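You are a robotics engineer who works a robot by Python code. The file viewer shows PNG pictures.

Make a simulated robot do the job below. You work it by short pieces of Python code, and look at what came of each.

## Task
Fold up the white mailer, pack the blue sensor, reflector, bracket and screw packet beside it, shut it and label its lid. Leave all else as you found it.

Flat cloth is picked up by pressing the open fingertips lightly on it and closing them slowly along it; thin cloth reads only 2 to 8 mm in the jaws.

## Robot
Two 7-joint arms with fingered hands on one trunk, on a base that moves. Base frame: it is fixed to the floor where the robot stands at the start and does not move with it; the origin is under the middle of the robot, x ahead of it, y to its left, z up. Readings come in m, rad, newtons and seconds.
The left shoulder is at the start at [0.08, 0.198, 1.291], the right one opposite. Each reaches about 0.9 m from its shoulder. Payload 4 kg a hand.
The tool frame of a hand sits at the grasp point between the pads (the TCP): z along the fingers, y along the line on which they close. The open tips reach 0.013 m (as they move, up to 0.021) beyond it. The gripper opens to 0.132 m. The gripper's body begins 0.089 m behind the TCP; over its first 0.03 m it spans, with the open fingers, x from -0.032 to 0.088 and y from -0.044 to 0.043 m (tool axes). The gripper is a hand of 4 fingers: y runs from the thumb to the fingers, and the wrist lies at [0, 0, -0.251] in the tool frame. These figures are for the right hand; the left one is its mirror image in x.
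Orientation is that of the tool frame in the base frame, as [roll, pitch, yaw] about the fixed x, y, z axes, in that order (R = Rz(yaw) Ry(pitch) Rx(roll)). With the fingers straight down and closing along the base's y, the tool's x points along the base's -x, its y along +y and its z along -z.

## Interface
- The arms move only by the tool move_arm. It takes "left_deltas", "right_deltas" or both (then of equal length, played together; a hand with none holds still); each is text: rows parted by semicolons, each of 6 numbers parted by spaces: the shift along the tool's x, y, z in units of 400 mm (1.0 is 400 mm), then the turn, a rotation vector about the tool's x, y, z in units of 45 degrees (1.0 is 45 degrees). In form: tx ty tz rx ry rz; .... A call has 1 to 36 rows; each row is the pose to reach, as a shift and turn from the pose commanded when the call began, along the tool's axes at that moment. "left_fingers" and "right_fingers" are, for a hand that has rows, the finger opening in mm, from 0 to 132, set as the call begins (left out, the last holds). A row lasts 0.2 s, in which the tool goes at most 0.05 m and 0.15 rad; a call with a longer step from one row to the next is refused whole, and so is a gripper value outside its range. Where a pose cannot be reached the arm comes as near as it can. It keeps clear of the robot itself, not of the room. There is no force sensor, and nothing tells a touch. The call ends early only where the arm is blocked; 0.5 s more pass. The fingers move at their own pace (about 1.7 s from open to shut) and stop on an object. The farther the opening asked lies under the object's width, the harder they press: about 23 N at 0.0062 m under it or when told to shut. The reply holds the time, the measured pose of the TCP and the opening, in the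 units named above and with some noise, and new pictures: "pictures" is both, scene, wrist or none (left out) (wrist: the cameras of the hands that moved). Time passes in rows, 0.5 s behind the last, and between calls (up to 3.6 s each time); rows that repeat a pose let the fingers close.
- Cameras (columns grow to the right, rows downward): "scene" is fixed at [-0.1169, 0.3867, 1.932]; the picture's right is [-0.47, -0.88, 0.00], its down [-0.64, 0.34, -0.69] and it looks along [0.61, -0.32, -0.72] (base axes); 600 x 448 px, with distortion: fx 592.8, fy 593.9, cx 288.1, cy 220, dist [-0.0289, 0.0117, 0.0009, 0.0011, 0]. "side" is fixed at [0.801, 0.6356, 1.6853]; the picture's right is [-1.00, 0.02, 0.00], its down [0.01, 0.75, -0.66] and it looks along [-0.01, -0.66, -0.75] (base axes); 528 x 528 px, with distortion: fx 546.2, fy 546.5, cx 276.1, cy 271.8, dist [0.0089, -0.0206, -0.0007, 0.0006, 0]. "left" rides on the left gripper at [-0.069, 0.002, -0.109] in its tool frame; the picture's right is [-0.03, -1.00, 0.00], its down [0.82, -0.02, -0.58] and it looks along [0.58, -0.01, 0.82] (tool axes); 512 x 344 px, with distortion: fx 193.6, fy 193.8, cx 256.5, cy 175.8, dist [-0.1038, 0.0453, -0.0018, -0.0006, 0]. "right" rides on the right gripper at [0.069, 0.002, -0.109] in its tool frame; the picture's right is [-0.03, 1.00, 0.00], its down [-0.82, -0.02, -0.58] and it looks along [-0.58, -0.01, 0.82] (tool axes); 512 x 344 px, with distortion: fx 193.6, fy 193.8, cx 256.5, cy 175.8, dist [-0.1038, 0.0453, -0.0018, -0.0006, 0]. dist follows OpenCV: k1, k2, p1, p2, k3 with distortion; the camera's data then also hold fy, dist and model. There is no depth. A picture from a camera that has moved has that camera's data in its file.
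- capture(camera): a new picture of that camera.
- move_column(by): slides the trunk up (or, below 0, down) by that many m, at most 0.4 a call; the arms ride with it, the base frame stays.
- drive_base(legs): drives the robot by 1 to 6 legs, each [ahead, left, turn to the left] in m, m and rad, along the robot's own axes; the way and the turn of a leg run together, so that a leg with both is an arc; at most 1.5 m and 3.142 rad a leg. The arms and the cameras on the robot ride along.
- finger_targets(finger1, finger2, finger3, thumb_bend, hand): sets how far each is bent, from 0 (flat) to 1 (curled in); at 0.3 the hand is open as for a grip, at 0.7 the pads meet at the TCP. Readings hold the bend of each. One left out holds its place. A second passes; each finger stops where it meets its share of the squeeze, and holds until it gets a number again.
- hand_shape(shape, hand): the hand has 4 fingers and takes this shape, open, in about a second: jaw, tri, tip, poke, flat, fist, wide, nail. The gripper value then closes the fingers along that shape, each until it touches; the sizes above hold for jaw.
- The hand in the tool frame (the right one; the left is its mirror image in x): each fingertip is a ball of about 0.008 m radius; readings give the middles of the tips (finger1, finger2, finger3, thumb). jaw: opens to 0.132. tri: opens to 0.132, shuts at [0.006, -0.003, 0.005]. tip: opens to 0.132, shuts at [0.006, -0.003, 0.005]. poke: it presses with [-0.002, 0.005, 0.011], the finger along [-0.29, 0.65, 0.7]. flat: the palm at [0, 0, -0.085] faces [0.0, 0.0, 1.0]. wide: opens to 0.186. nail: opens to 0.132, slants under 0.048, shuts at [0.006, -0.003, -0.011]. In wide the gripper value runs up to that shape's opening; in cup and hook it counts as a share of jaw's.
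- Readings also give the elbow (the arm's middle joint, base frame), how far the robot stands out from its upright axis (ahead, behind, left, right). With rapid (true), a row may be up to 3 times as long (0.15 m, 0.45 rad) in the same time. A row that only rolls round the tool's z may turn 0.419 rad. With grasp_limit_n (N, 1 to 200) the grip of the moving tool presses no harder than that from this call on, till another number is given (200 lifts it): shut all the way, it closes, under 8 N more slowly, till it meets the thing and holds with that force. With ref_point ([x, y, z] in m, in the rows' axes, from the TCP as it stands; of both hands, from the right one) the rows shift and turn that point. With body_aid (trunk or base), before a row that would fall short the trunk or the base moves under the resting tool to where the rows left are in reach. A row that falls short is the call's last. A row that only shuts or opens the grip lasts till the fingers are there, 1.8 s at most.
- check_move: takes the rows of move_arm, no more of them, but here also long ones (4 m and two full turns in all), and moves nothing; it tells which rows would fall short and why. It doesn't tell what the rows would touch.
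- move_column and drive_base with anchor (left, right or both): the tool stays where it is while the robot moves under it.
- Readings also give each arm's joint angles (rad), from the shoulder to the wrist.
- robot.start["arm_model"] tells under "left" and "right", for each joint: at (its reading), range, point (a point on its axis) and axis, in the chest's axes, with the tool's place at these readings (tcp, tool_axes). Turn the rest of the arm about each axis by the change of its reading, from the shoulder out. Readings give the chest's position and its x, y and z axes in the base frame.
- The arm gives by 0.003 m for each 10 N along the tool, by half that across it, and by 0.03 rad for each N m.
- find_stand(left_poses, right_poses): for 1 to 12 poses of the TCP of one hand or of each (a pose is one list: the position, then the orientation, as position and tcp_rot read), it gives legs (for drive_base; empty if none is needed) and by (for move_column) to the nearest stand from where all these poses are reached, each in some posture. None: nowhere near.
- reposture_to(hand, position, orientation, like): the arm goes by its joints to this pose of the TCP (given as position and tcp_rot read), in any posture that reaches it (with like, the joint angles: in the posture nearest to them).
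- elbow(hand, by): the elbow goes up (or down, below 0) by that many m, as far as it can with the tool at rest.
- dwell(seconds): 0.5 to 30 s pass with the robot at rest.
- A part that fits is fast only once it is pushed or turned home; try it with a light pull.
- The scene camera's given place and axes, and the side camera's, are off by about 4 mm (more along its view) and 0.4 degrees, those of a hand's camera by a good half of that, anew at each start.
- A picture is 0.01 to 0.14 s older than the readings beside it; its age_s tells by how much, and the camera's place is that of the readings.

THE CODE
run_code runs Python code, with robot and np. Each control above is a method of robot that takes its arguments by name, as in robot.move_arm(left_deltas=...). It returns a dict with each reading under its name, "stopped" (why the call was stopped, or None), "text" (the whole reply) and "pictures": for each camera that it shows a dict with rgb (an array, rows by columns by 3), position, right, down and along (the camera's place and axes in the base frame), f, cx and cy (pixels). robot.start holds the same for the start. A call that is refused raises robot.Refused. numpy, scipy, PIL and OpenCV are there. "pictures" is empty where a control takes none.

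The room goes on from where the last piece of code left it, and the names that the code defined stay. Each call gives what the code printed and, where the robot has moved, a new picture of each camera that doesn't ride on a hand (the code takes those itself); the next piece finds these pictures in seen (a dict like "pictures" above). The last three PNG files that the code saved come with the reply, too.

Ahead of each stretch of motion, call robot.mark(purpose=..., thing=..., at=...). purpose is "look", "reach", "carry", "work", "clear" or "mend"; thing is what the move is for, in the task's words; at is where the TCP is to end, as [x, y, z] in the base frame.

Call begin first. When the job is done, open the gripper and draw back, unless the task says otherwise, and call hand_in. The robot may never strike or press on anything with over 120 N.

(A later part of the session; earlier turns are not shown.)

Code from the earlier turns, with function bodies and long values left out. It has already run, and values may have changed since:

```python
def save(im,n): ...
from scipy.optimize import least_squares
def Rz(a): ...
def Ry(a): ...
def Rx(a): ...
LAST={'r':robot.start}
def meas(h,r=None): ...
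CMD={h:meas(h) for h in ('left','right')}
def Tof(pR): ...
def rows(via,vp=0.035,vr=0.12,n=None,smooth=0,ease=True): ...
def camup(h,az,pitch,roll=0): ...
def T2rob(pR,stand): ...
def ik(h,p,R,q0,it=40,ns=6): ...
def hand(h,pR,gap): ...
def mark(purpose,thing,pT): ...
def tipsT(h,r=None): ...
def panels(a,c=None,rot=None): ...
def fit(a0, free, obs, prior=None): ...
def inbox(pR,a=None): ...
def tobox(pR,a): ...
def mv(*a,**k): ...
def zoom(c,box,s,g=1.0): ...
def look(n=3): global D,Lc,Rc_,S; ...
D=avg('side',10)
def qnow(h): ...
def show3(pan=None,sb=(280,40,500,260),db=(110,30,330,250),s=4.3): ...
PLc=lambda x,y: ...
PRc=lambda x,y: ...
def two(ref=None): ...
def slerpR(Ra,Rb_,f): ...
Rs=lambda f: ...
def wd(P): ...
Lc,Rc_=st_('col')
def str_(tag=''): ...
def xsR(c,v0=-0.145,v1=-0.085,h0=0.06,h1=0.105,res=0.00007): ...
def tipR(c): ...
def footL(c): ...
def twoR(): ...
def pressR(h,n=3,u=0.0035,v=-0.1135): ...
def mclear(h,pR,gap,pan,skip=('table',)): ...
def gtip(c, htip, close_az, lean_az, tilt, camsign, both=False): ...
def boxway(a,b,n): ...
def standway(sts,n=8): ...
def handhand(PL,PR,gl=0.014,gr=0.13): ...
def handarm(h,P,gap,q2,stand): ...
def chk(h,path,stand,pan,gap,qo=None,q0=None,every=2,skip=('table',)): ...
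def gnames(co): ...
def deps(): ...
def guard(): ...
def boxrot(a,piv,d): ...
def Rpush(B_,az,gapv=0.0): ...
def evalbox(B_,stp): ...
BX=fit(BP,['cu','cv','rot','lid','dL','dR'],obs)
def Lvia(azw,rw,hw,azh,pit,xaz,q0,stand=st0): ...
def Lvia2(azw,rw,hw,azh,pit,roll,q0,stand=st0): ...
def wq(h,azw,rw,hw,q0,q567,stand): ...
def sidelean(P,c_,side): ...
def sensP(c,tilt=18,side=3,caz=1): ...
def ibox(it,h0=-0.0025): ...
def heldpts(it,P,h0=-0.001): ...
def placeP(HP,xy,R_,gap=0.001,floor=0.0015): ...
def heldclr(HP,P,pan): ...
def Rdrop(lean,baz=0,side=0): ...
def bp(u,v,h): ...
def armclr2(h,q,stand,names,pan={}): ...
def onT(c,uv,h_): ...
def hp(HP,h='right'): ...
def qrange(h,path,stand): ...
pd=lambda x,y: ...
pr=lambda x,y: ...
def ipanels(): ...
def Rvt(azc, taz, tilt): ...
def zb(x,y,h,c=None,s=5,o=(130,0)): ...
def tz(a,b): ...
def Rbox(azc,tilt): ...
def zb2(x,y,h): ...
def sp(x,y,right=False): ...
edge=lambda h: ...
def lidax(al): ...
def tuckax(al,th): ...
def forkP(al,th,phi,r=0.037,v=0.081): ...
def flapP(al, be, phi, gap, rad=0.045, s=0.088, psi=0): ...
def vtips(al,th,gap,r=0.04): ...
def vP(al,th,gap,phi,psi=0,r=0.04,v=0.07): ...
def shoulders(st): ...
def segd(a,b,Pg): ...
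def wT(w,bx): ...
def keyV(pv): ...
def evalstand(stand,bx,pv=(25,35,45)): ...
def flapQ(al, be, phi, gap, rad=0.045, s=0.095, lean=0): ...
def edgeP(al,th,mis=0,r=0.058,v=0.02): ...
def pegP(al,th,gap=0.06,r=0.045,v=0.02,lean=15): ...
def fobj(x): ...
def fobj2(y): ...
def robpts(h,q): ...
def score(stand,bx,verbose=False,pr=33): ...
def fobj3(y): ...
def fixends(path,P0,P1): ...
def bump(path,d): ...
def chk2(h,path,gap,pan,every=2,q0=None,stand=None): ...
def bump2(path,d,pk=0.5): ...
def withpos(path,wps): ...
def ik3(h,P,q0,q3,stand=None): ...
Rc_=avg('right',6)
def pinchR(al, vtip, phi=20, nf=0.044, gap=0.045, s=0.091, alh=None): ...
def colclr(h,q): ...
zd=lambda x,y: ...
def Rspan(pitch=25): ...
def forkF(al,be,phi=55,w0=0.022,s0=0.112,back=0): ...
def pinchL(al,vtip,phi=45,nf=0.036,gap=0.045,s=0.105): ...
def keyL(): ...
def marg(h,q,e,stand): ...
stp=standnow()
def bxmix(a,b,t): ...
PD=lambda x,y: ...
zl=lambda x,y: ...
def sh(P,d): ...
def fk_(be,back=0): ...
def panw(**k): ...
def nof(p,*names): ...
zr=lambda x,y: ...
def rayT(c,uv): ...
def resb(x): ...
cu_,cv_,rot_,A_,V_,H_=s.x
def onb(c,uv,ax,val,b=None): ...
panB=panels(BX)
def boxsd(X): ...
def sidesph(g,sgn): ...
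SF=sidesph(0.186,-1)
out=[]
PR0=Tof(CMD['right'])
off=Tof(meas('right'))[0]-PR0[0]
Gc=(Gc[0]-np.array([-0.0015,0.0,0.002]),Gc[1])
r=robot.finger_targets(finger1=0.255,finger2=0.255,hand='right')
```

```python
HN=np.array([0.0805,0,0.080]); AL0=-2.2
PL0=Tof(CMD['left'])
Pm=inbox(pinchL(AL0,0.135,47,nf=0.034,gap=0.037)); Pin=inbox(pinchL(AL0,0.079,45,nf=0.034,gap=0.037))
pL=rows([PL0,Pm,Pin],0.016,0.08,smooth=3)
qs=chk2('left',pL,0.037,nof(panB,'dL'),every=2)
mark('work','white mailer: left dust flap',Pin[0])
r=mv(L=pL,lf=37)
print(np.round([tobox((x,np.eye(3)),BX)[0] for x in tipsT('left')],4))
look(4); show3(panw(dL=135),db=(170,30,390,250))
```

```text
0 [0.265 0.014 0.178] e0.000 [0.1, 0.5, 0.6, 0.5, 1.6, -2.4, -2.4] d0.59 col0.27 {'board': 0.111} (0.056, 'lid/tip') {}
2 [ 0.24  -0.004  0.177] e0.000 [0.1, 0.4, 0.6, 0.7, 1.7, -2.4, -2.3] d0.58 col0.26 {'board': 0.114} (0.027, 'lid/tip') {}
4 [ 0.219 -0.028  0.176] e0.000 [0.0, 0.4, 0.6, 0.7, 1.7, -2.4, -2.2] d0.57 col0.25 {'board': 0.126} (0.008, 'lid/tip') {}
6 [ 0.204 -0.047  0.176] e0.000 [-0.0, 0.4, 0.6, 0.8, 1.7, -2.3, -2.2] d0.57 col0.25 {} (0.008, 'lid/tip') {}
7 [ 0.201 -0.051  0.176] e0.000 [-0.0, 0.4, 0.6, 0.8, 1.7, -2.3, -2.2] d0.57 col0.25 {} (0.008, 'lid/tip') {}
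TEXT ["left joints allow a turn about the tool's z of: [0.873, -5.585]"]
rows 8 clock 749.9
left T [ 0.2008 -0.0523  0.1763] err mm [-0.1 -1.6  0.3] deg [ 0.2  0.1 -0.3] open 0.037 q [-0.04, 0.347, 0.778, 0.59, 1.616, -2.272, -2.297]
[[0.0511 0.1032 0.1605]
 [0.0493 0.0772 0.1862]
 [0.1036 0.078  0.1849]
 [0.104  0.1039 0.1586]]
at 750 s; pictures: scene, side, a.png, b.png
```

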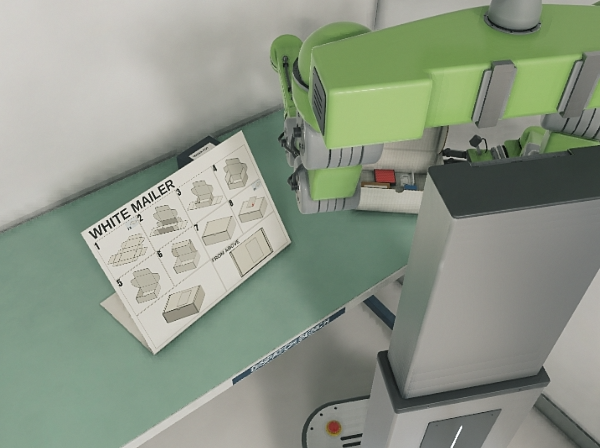

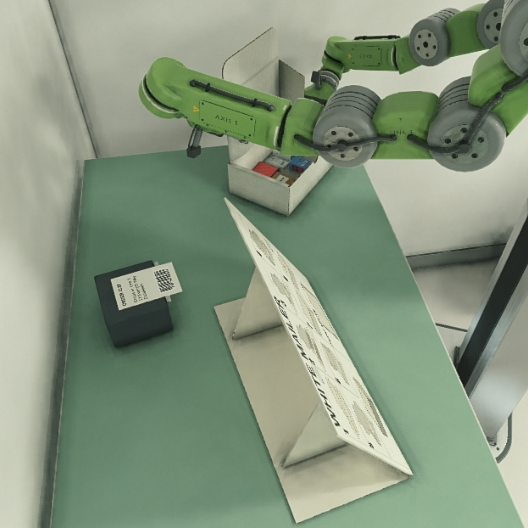

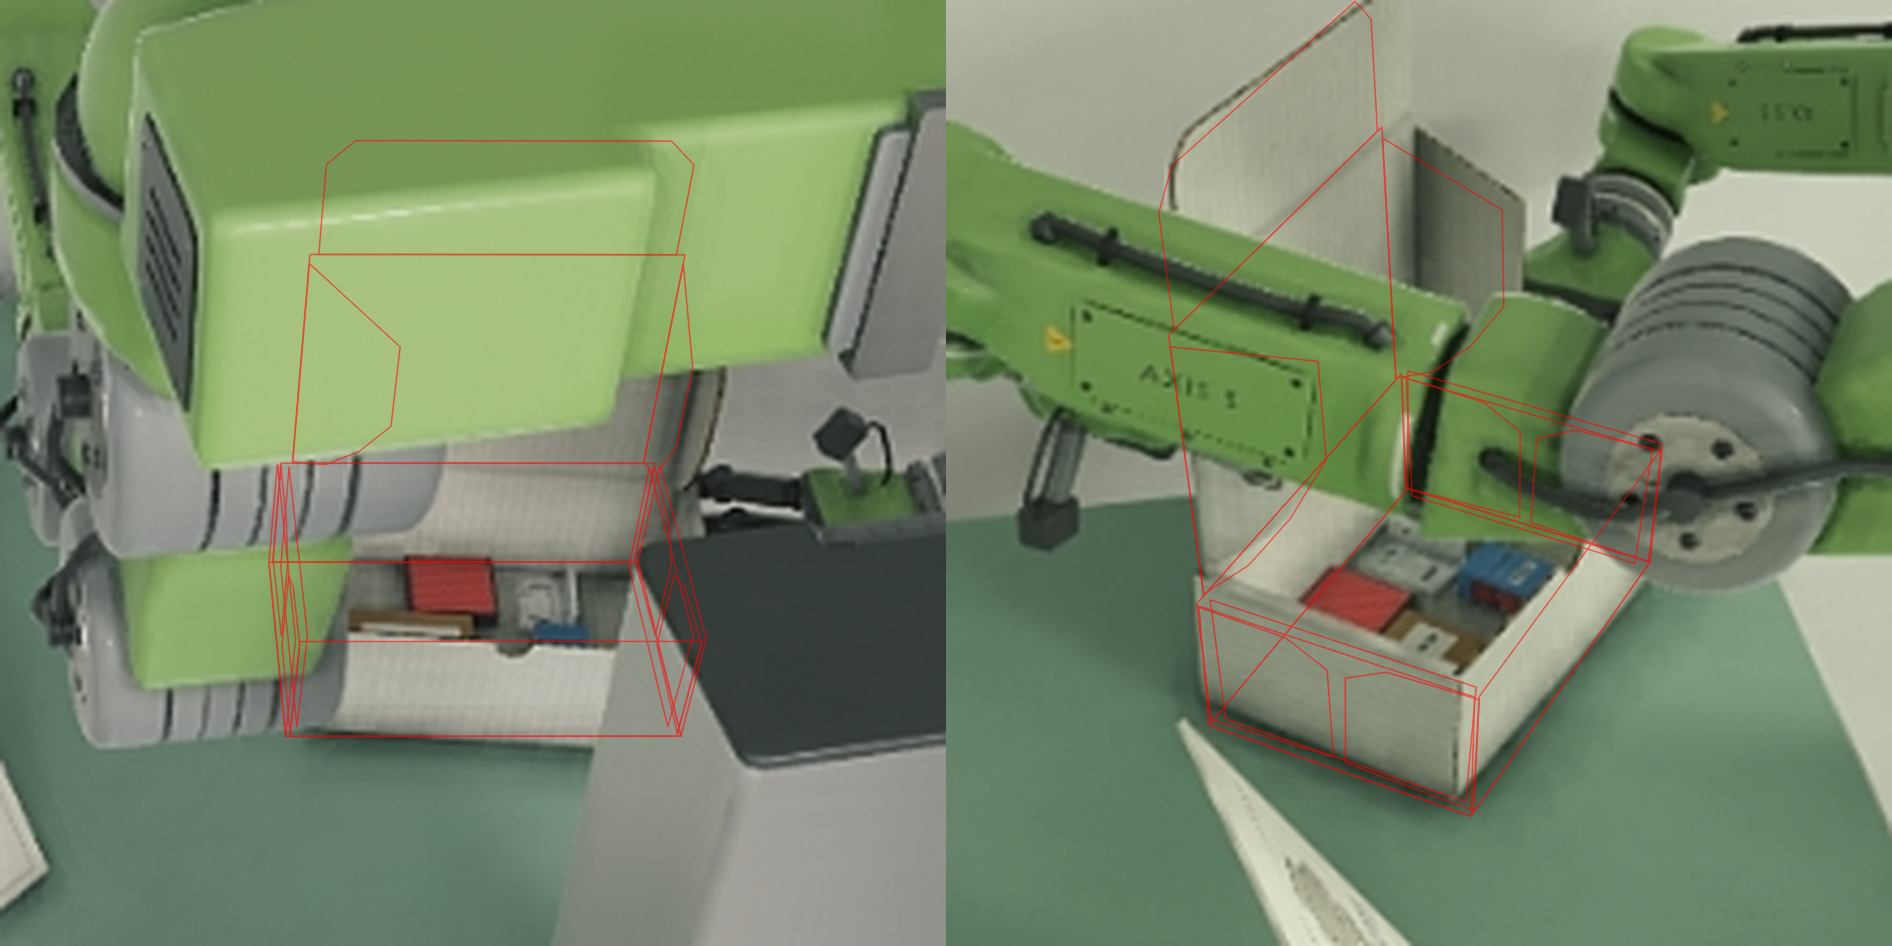

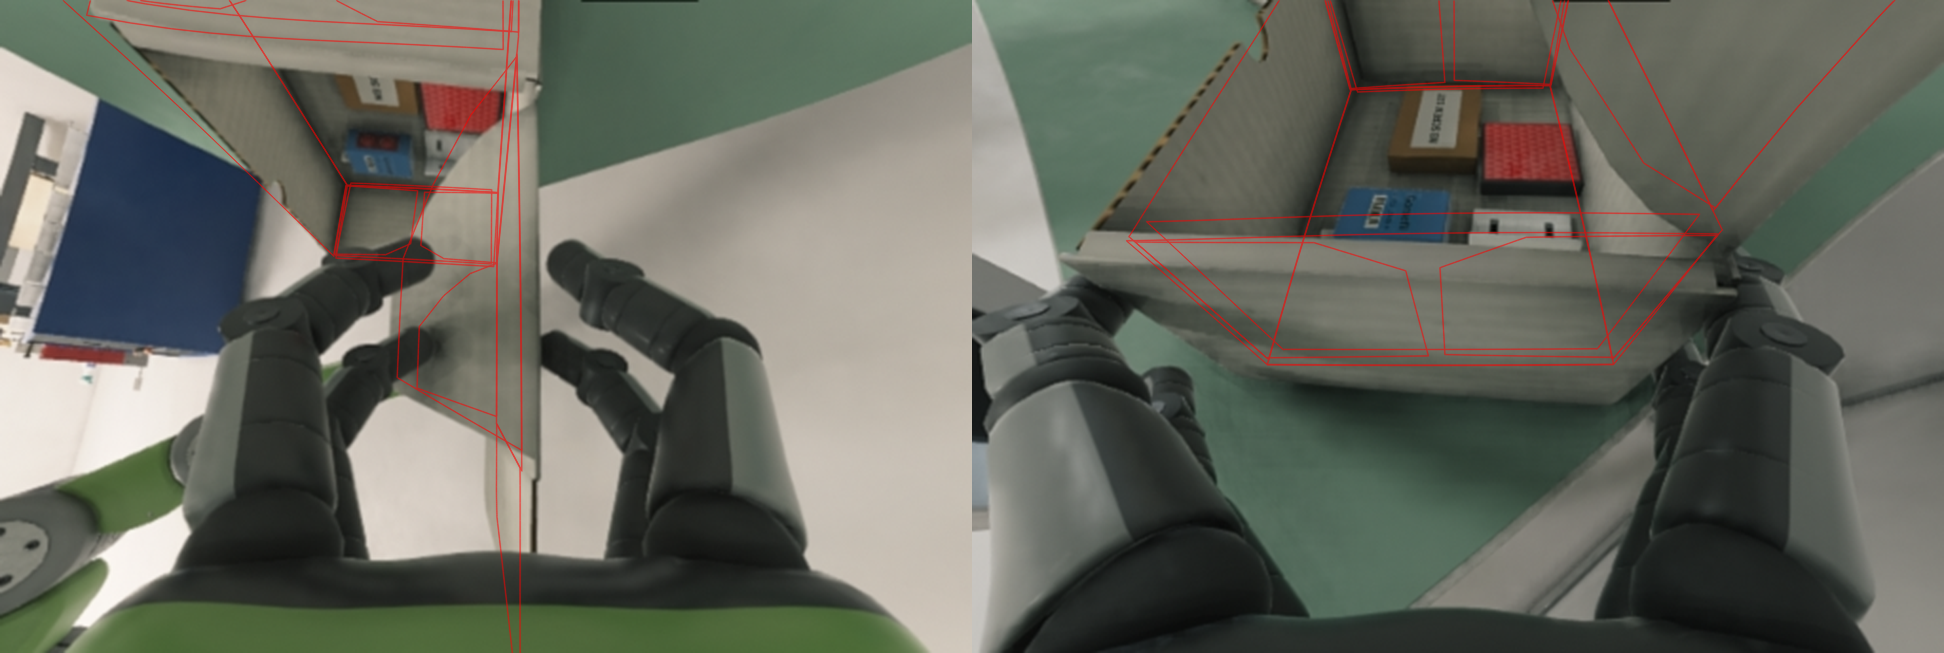

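```python
def cfit(OB,tilt=False):
    def resb(x):
        cu,cv,rot=x[:3]; r_=[]; Rt=Rz(rot)@(Rx(x[3])@Ry(x[4]) if tilt else np.eye(3)); dz=x[5] if tilt else 0
        for c,uv,(a,b,t) in OB:
            X=Rt@np.array([a*0.0798,b*0.1203,0.0802 if t else 0.0005])+[cu,cv,dz]; o_,d=rayT(c,uv); r_+=list(np.cross(d,X-o_)/(0.001+0.002*np.linalg.norm(X-o_)))
        return r_
    s=least_squares(resb,[BX['cu'],BX['cv'],BX['rot']]+([0,0,0] if tilt else []),x_scale=[1e-3,1e-3,1]+([1,1,1e-3] if tilt else [])); print(np.round(s.x,4),np.round(np.abs(s.fun).max(),2)); return s.x
OB=[(Rc_,PRc(1255,379),(-1,-1,0)),(Rc_,PRc(1612,403),(1,-1,0)),(Rc_,PRc(1061,255),(-1,-1,1)),(Rc_,PRc(1738,292),(1,-1,1)),
    (Lc,PLc(90,15),(-1,1,1)),(Lc,PLc(541,80),(1,1,1)),(D,PD(1459,797),(-1,1,0)),(D,PD(1459,683),(-1,1,1)),(D,PD(1202,697),(1,1,0))]
x=cfit(OB,True); x=cfit(OB)
BX.update(cu=x[0],cv=x[1],rot=x[2]); 
print(np.round([tobox((x_,np.eye(3)),BX)[0] for x_ in tipsT('left')],4)); print(np.round([tobox((x_,np.eye(3)),BX)[0] for x_ in tipsT('right')],4))
a_=fit({**BX,'dL':125},['lid','dL'],[(Lc,PLc(535,478),'lid',(0.304,0.108)),(Lc,PLc(393,390),'dL',(0.274,0.178))]); BX.update(a_); panB=panels(BX)
show3(panB,db=(170,30,390,250))
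```

```text
[  0.0775  -0.0874 -42.5514   0.7038  -0.3137   0.0026] 1.85
[  0.0766  -0.0881 -42.4556] 2.36
[[0.0404 0.1177 0.1605]
 [0.0404 0.0916 0.1862]
 [0.0945 0.0961 0.1849]
 [0.0932 0.122  0.1586]]
[[ 0.0936 -0.0855  0.0518]
 [ 0.0938 -0.1003  0.0194]
 [-0.0859 -0.1299  0.0262]
 [-0.0874 -0.1165  0.0604]]
{'lid': (-0.4329, 0.4839), 'dL': (124.3306, 1.9522)} rms 2.16 max 3.69
at 750 s; pictures: a.png, b.png
```

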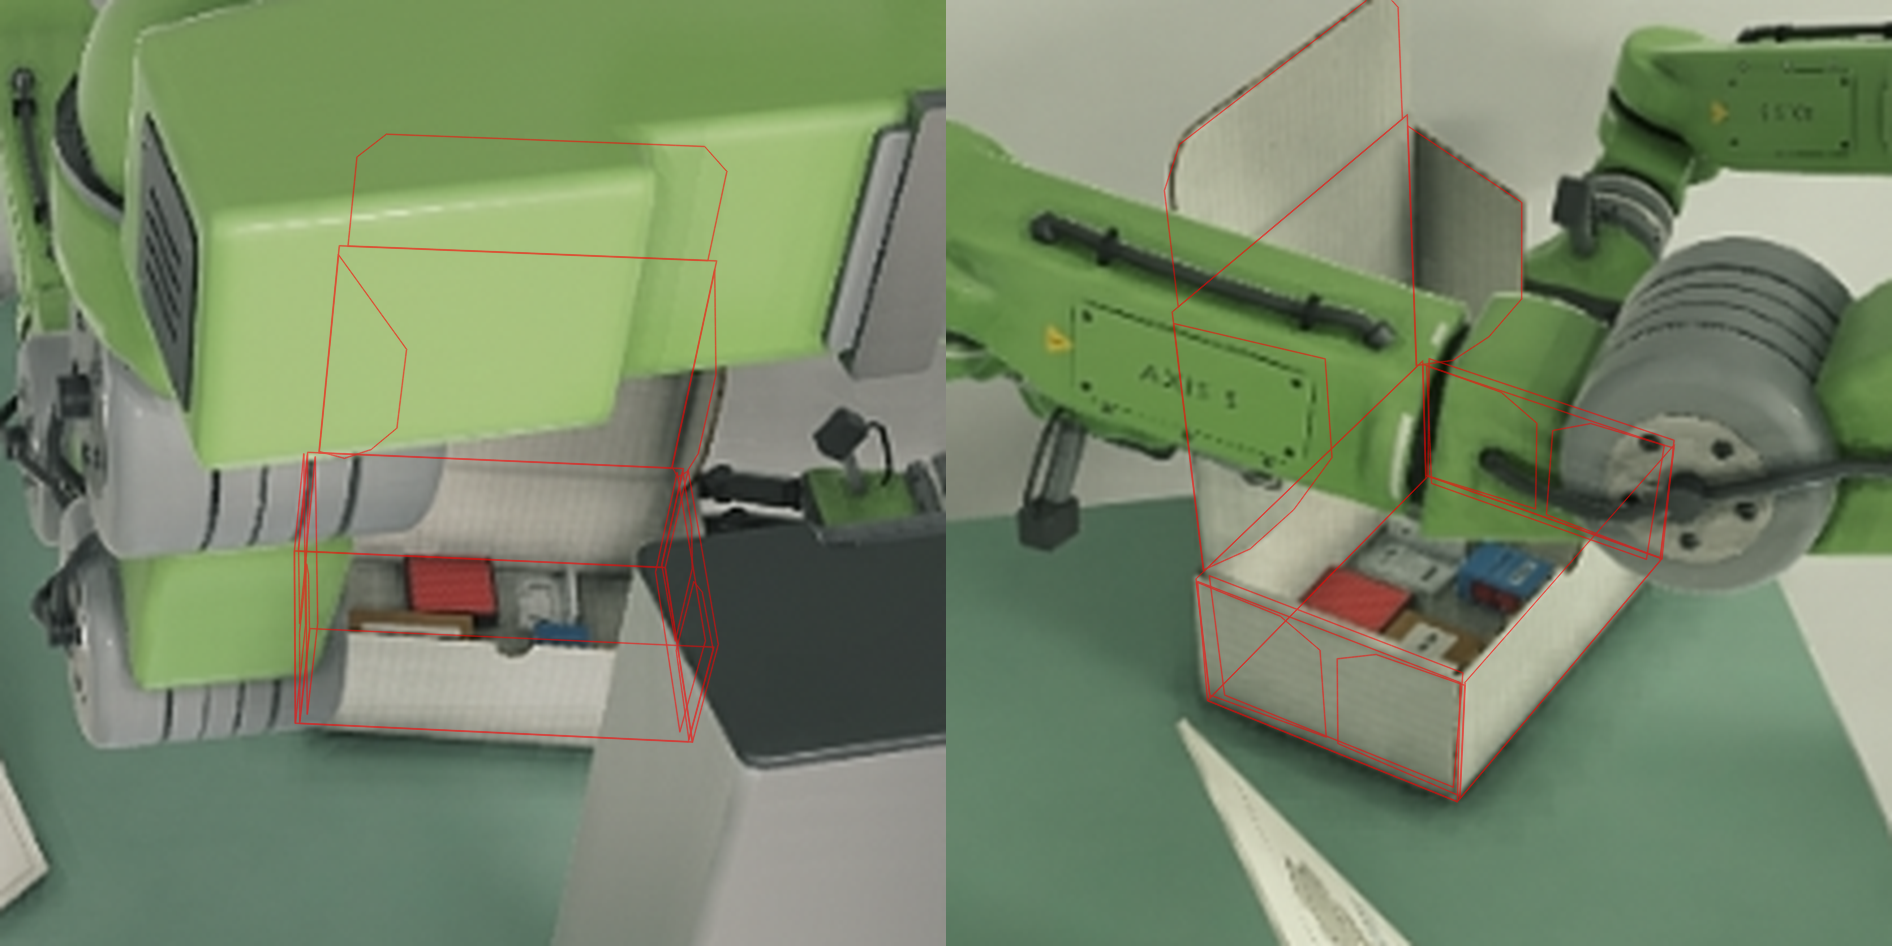

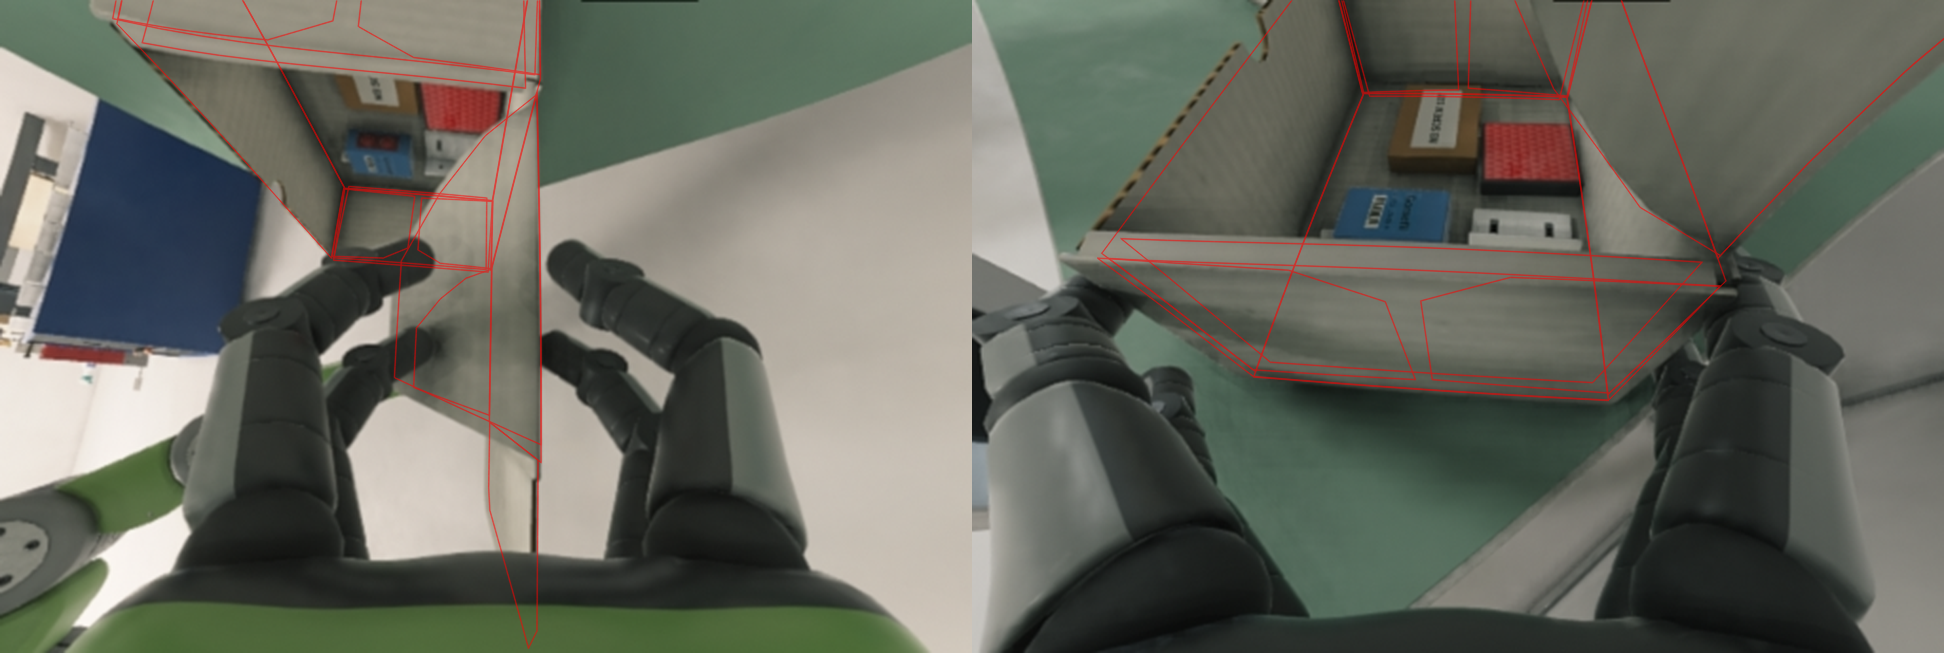

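```python
AL0=-2.4; PL0=Tof(CMD['left'])
Pin=inbox(pinchL(AL0,0.0755,39,nf=0.042,gap=0.037,s=0.104))
pL=rows([PL0,Pin],n=4); qs=chk2('left',pL,0.037,nof(panB,'dL'),every=3)
r=mv(L=pL)
print(np.round([tobox((x,np.eye(3)),BX)[0] for x in tipsT('left')],4))
look(3); show3(panw(dL=140),db=(170,30,390,250))
```

```text
0 [ 0.198 -0.054  0.176] e0.000 [-0.0, 0.4, 0.7, 0.6, 1.6, -2.3, -2.3] d0.57 col0.25 {} (0.001, 'lid/tip') {}
3 [ 0.189 -0.068  0.174] e0.000 [-0.1, 0.5, 0.5, 0.7, 1.7, -2.3, -2.3] d0.59 col0.26 {} (0.002, 'lid/tip') {}
TEXT ["left joints allow a turn about the tool's z of: [0.698, -5.585]"]
rows 4 clock 751.1
left T [ 0.187  -0.0686  0.1728] err mm [-1.6 -0.9 -0.9] deg [ 0. -0.  0.] open 0.0367 q [-0.052, 0.431, 0.681, 0.522, 1.695, -2.25, -2.382]
[[0.0417 0.0963 0.1561]
 [0.0422 0.0738 0.1844]
 [0.0956 0.0739 0.1829]
 [0.0946 0.0973 0.1541]]
at 751 s; pictures: scene, side, a.png, b.png
```

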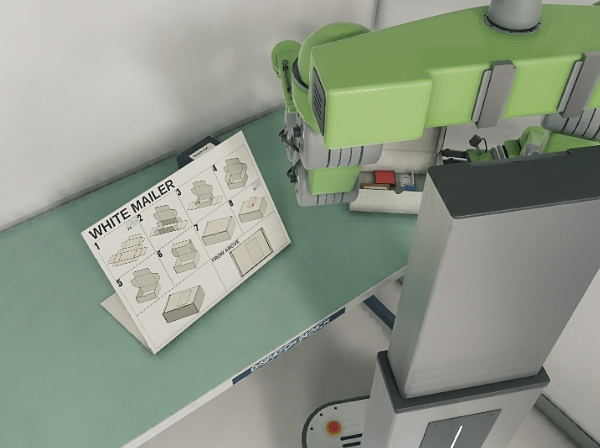

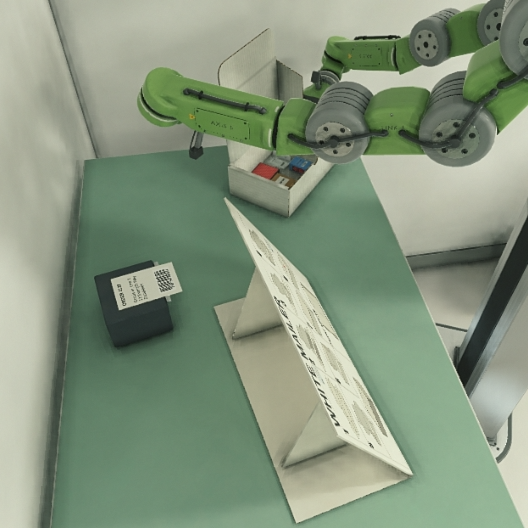

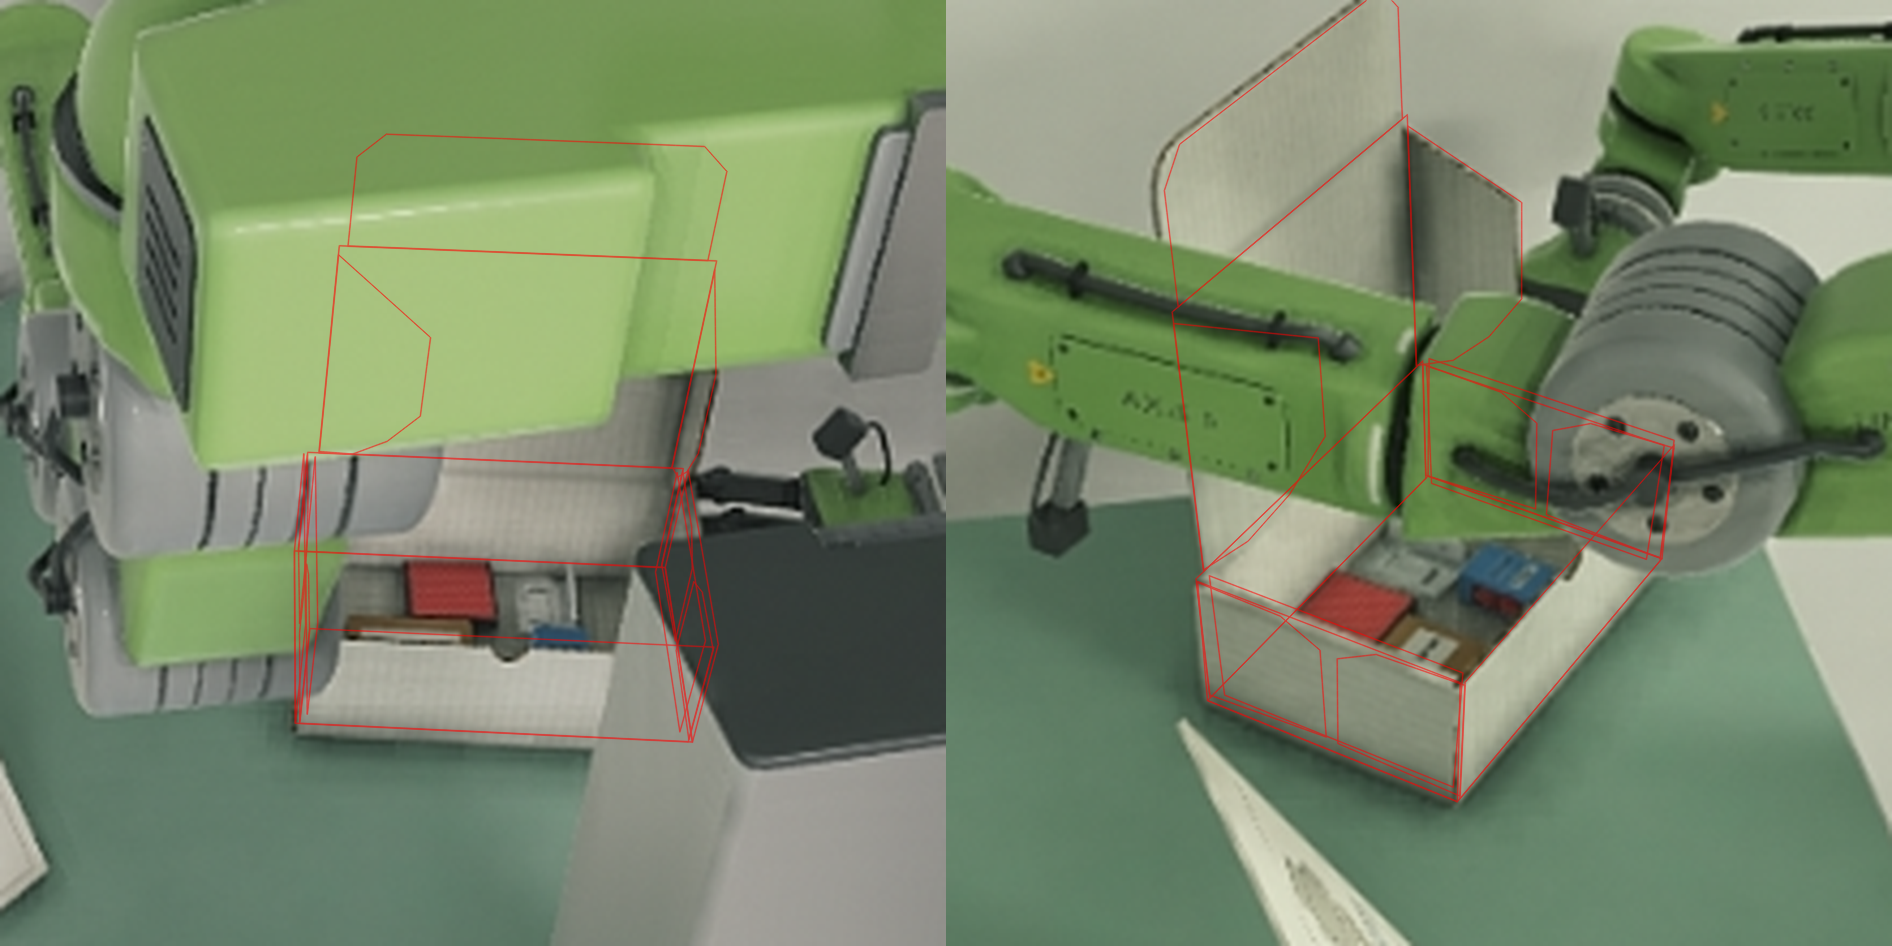

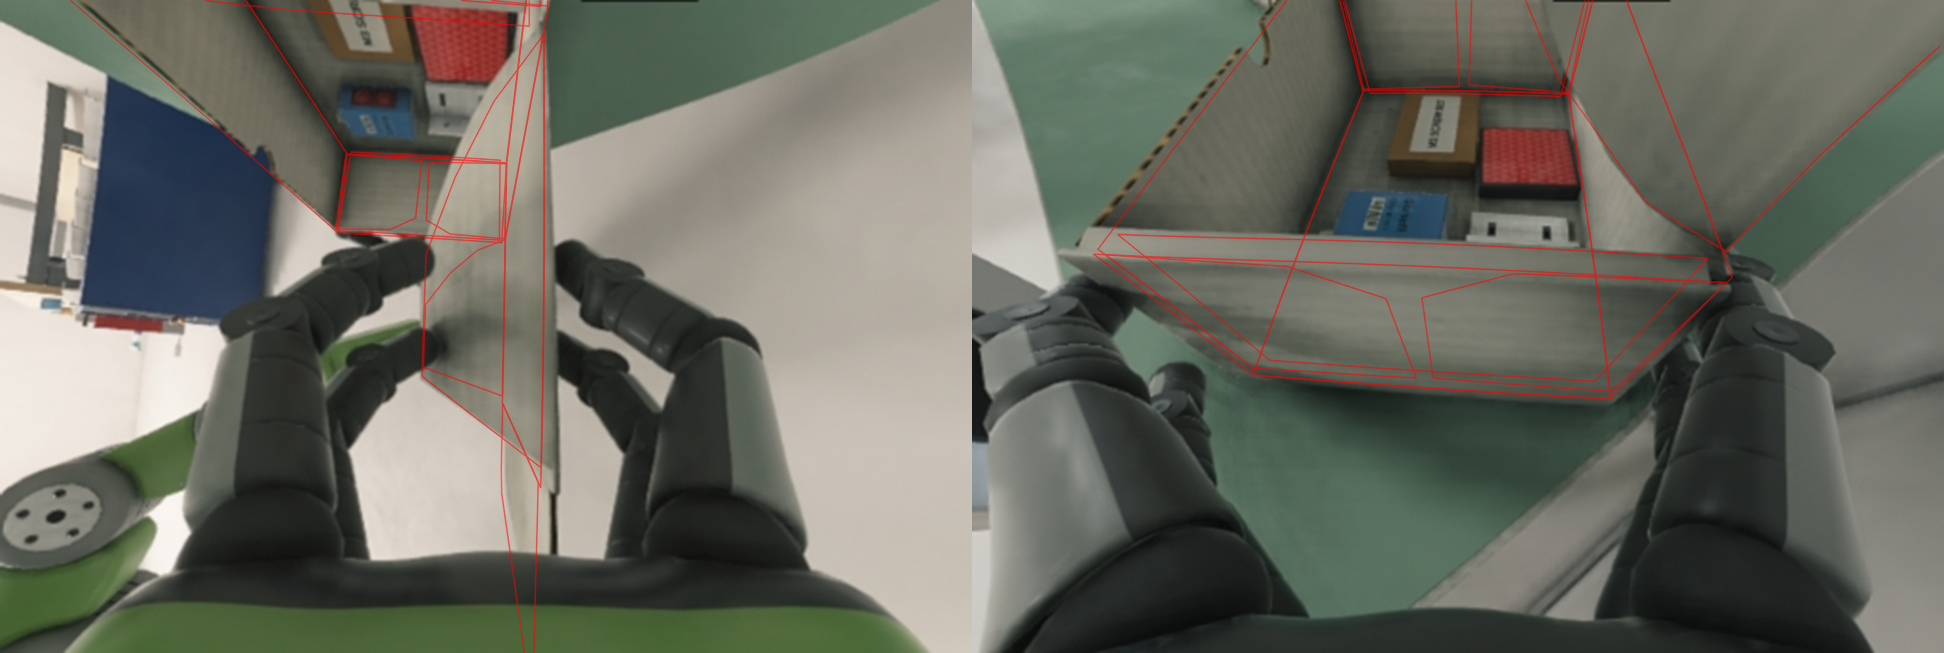

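```python
import inspect
look(3); show3(None,db=(170,30,390,250))
for h in ('left','right'):
    print(h, tobox(Tof(CMD[h]),BX)[0].round(4), tobox(Tof(meas(h)),BX)[0].round(4), qnow(h).round(2))
    print({k:tobox((v,np.eye(3)),BX)[0].round(4) for k,v in tipsT(h).items()} if isinstance(tipsT(h),dict) else [tobox((v,np.eye(3)),BX)[0].round(4) for v in tipsT(h)])
```

```text
left [0.0689 0.0907 0.1737] [0.0683 0.089  0.1728] [-0.05  0.43  0.68  0.52  1.7  -2.25 -2.38]
[array([0.0417, 0.0963, 0.1561]), array([0.0422, 0.0738, 0.1844]), array([0.0956, 0.0739, 0.1829]), array([0.0946, 0.0973, 0.1541])]
right [ 0.0166 -0.1002  0.036 ] [ 0.0141 -0.1019  0.0371] [ 0.55 -0.05  0.87  0.4   1.76 -2.15  0.25]
[array([ 0.0915, -0.0844,  0.0523]), array([ 0.0936, -0.1001,  0.0196]), array([-0.0819, -0.1271,  0.0261]), array([-0.0877, -0.1159,  0.0604])]
at 751 s; pictures: a.png, b.png
```

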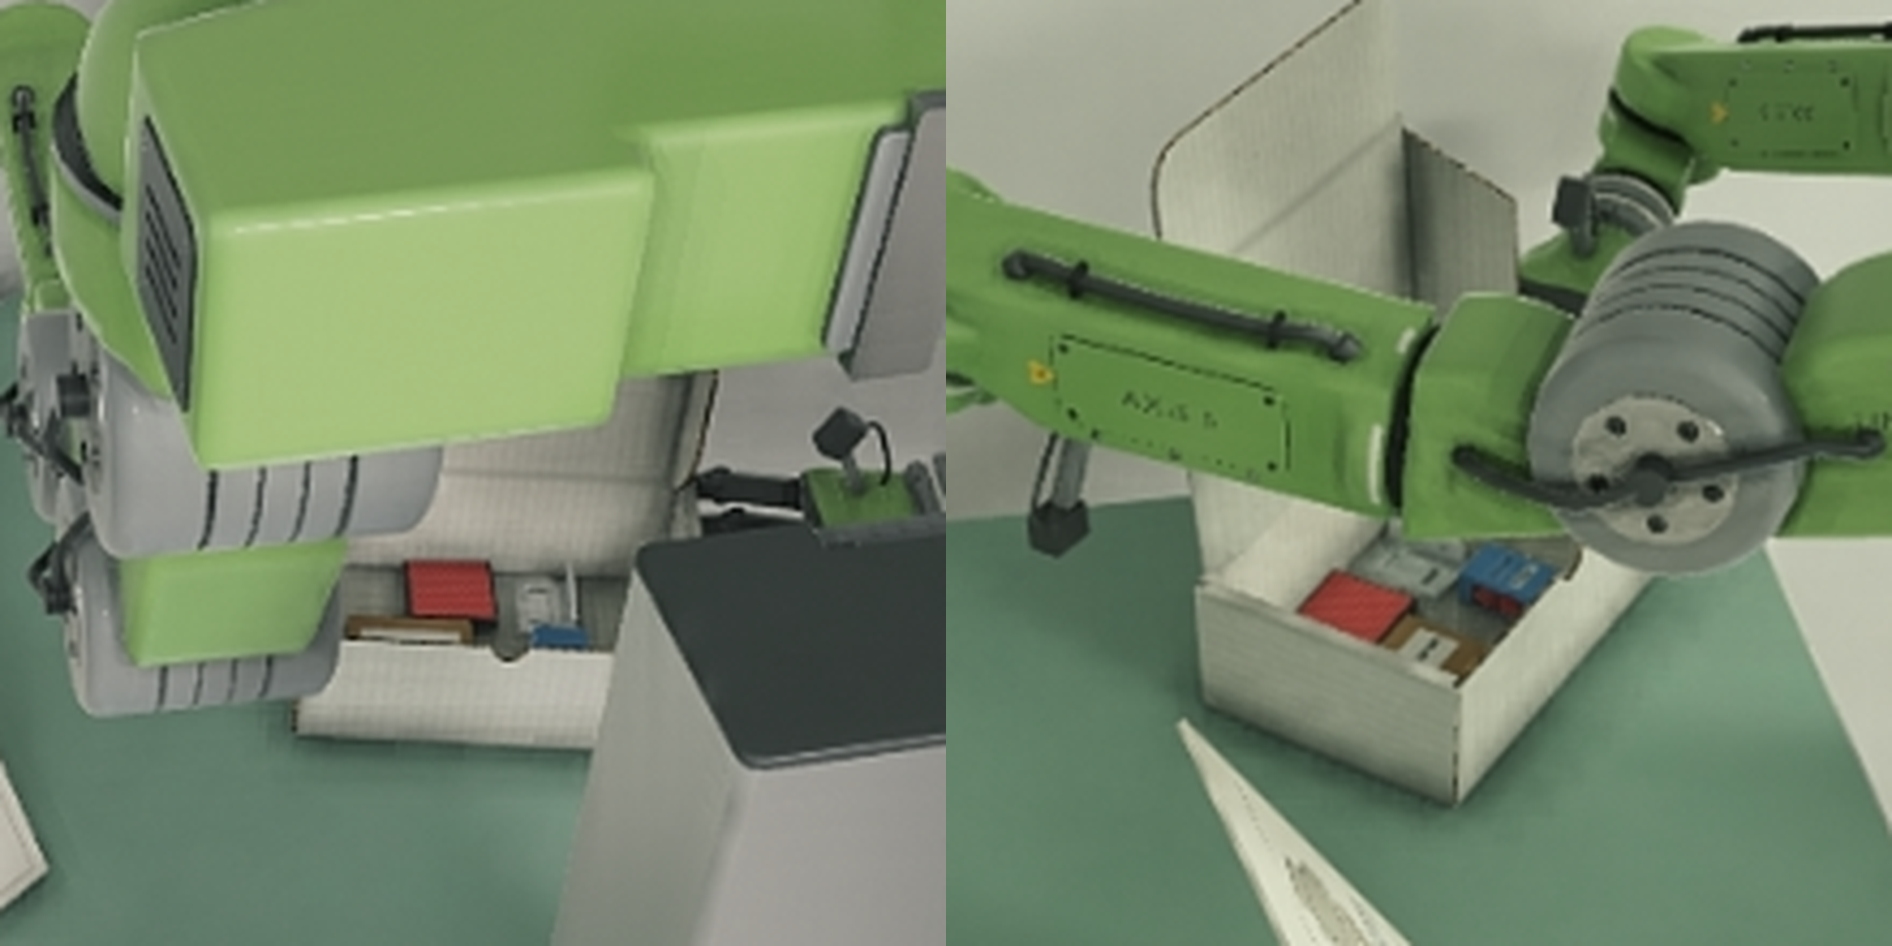

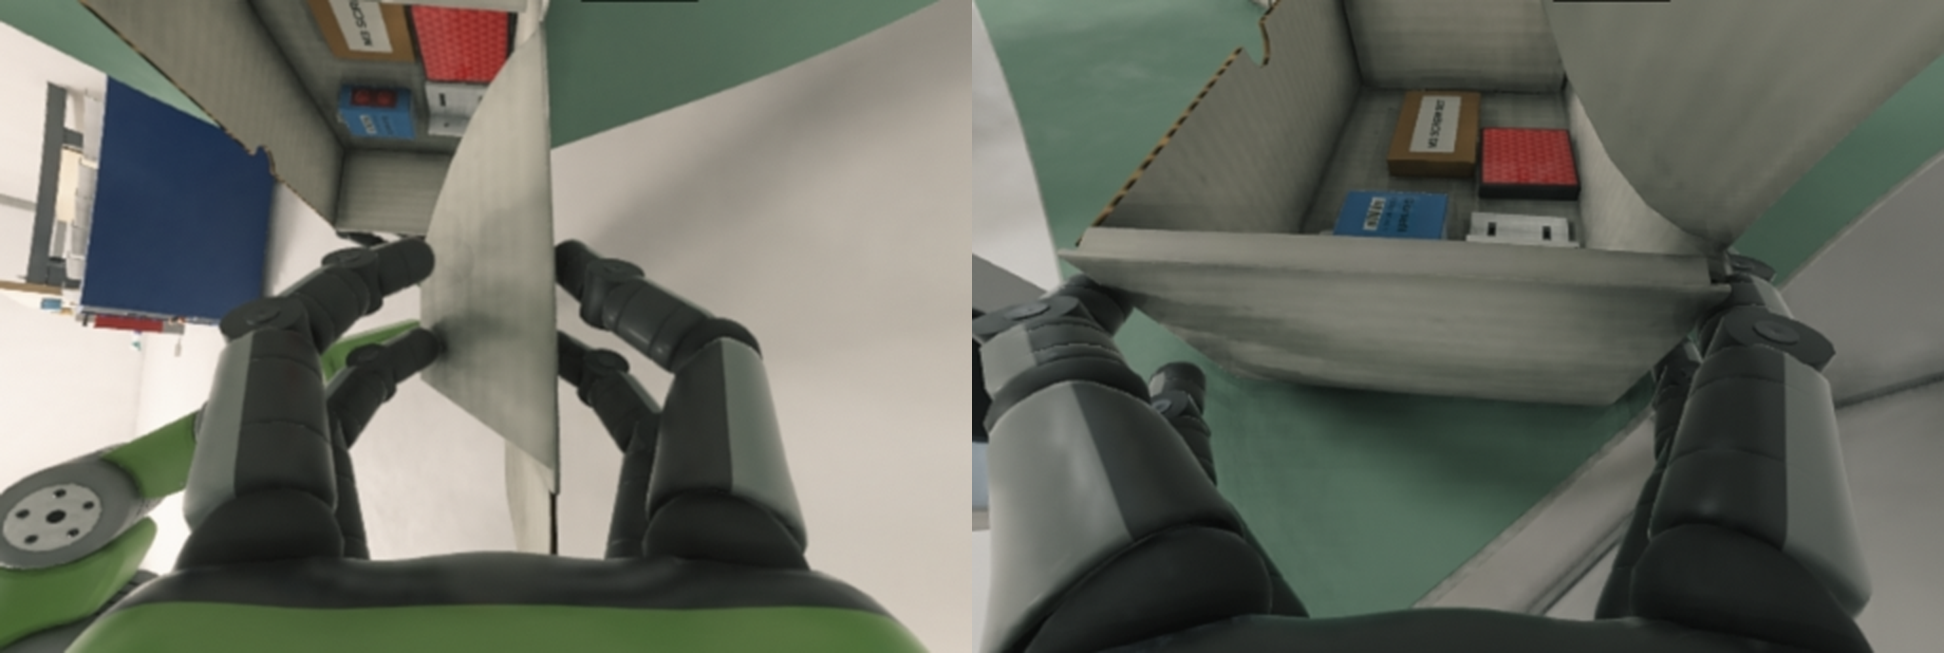

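```python
P0=Tof(CMD['left']); nb=inbox((np.array([0,0,0.]),np.eye(3)))[1]@np.array([1,0,0.])
Pa=(P0[0]+nb*0.005,P0[1]); Pb=(P0[0]+nb*0.008,P0[1])
mark('work','white mailer: left dust flap',Pb[0])
r=mv(L=[Pa,Pb,Pb],lf=5)
print(r['left_gripper'] if 'left_gripper' in r else [k for k in r])
look(2); show3(None,db=(170,30,390,250))
```

```text
TEXT ["left joints allow a turn about the tool's z of: [0.698, -5.585]"]
rows 3 clock 752.3
left T [ 0.1928 -0.0735  0.1728] err mm [-1.8 -0.4 -0.9] deg [ 0.1 -0.   0.1] open 0.0168 q [-0.056, 0.475, 0.641, 0.504, 1.677, -2.229, -2.403]
['stopped', 'text', 'clock', 'left_position', 'left_tcp_rot', 'left_opening', 'left_shape', 'left_bend', 'left_fingertips', 'left_joint angles', 'left_elbow', 'right_position', 'right_tcp_rot', 'right_opening', 'right_shape', 'right_bend', 'right_fingertips', 'right_joint angles', 'right_elbow', "left joints allow a turn about the tool's z of", 'trunk travel left (down, up)', 'robot x, y, heading', 'stands out', 'chest position', 'chest axes', 'pictures']
at 752 s; pictures: scene, side, a.png, b.png
```

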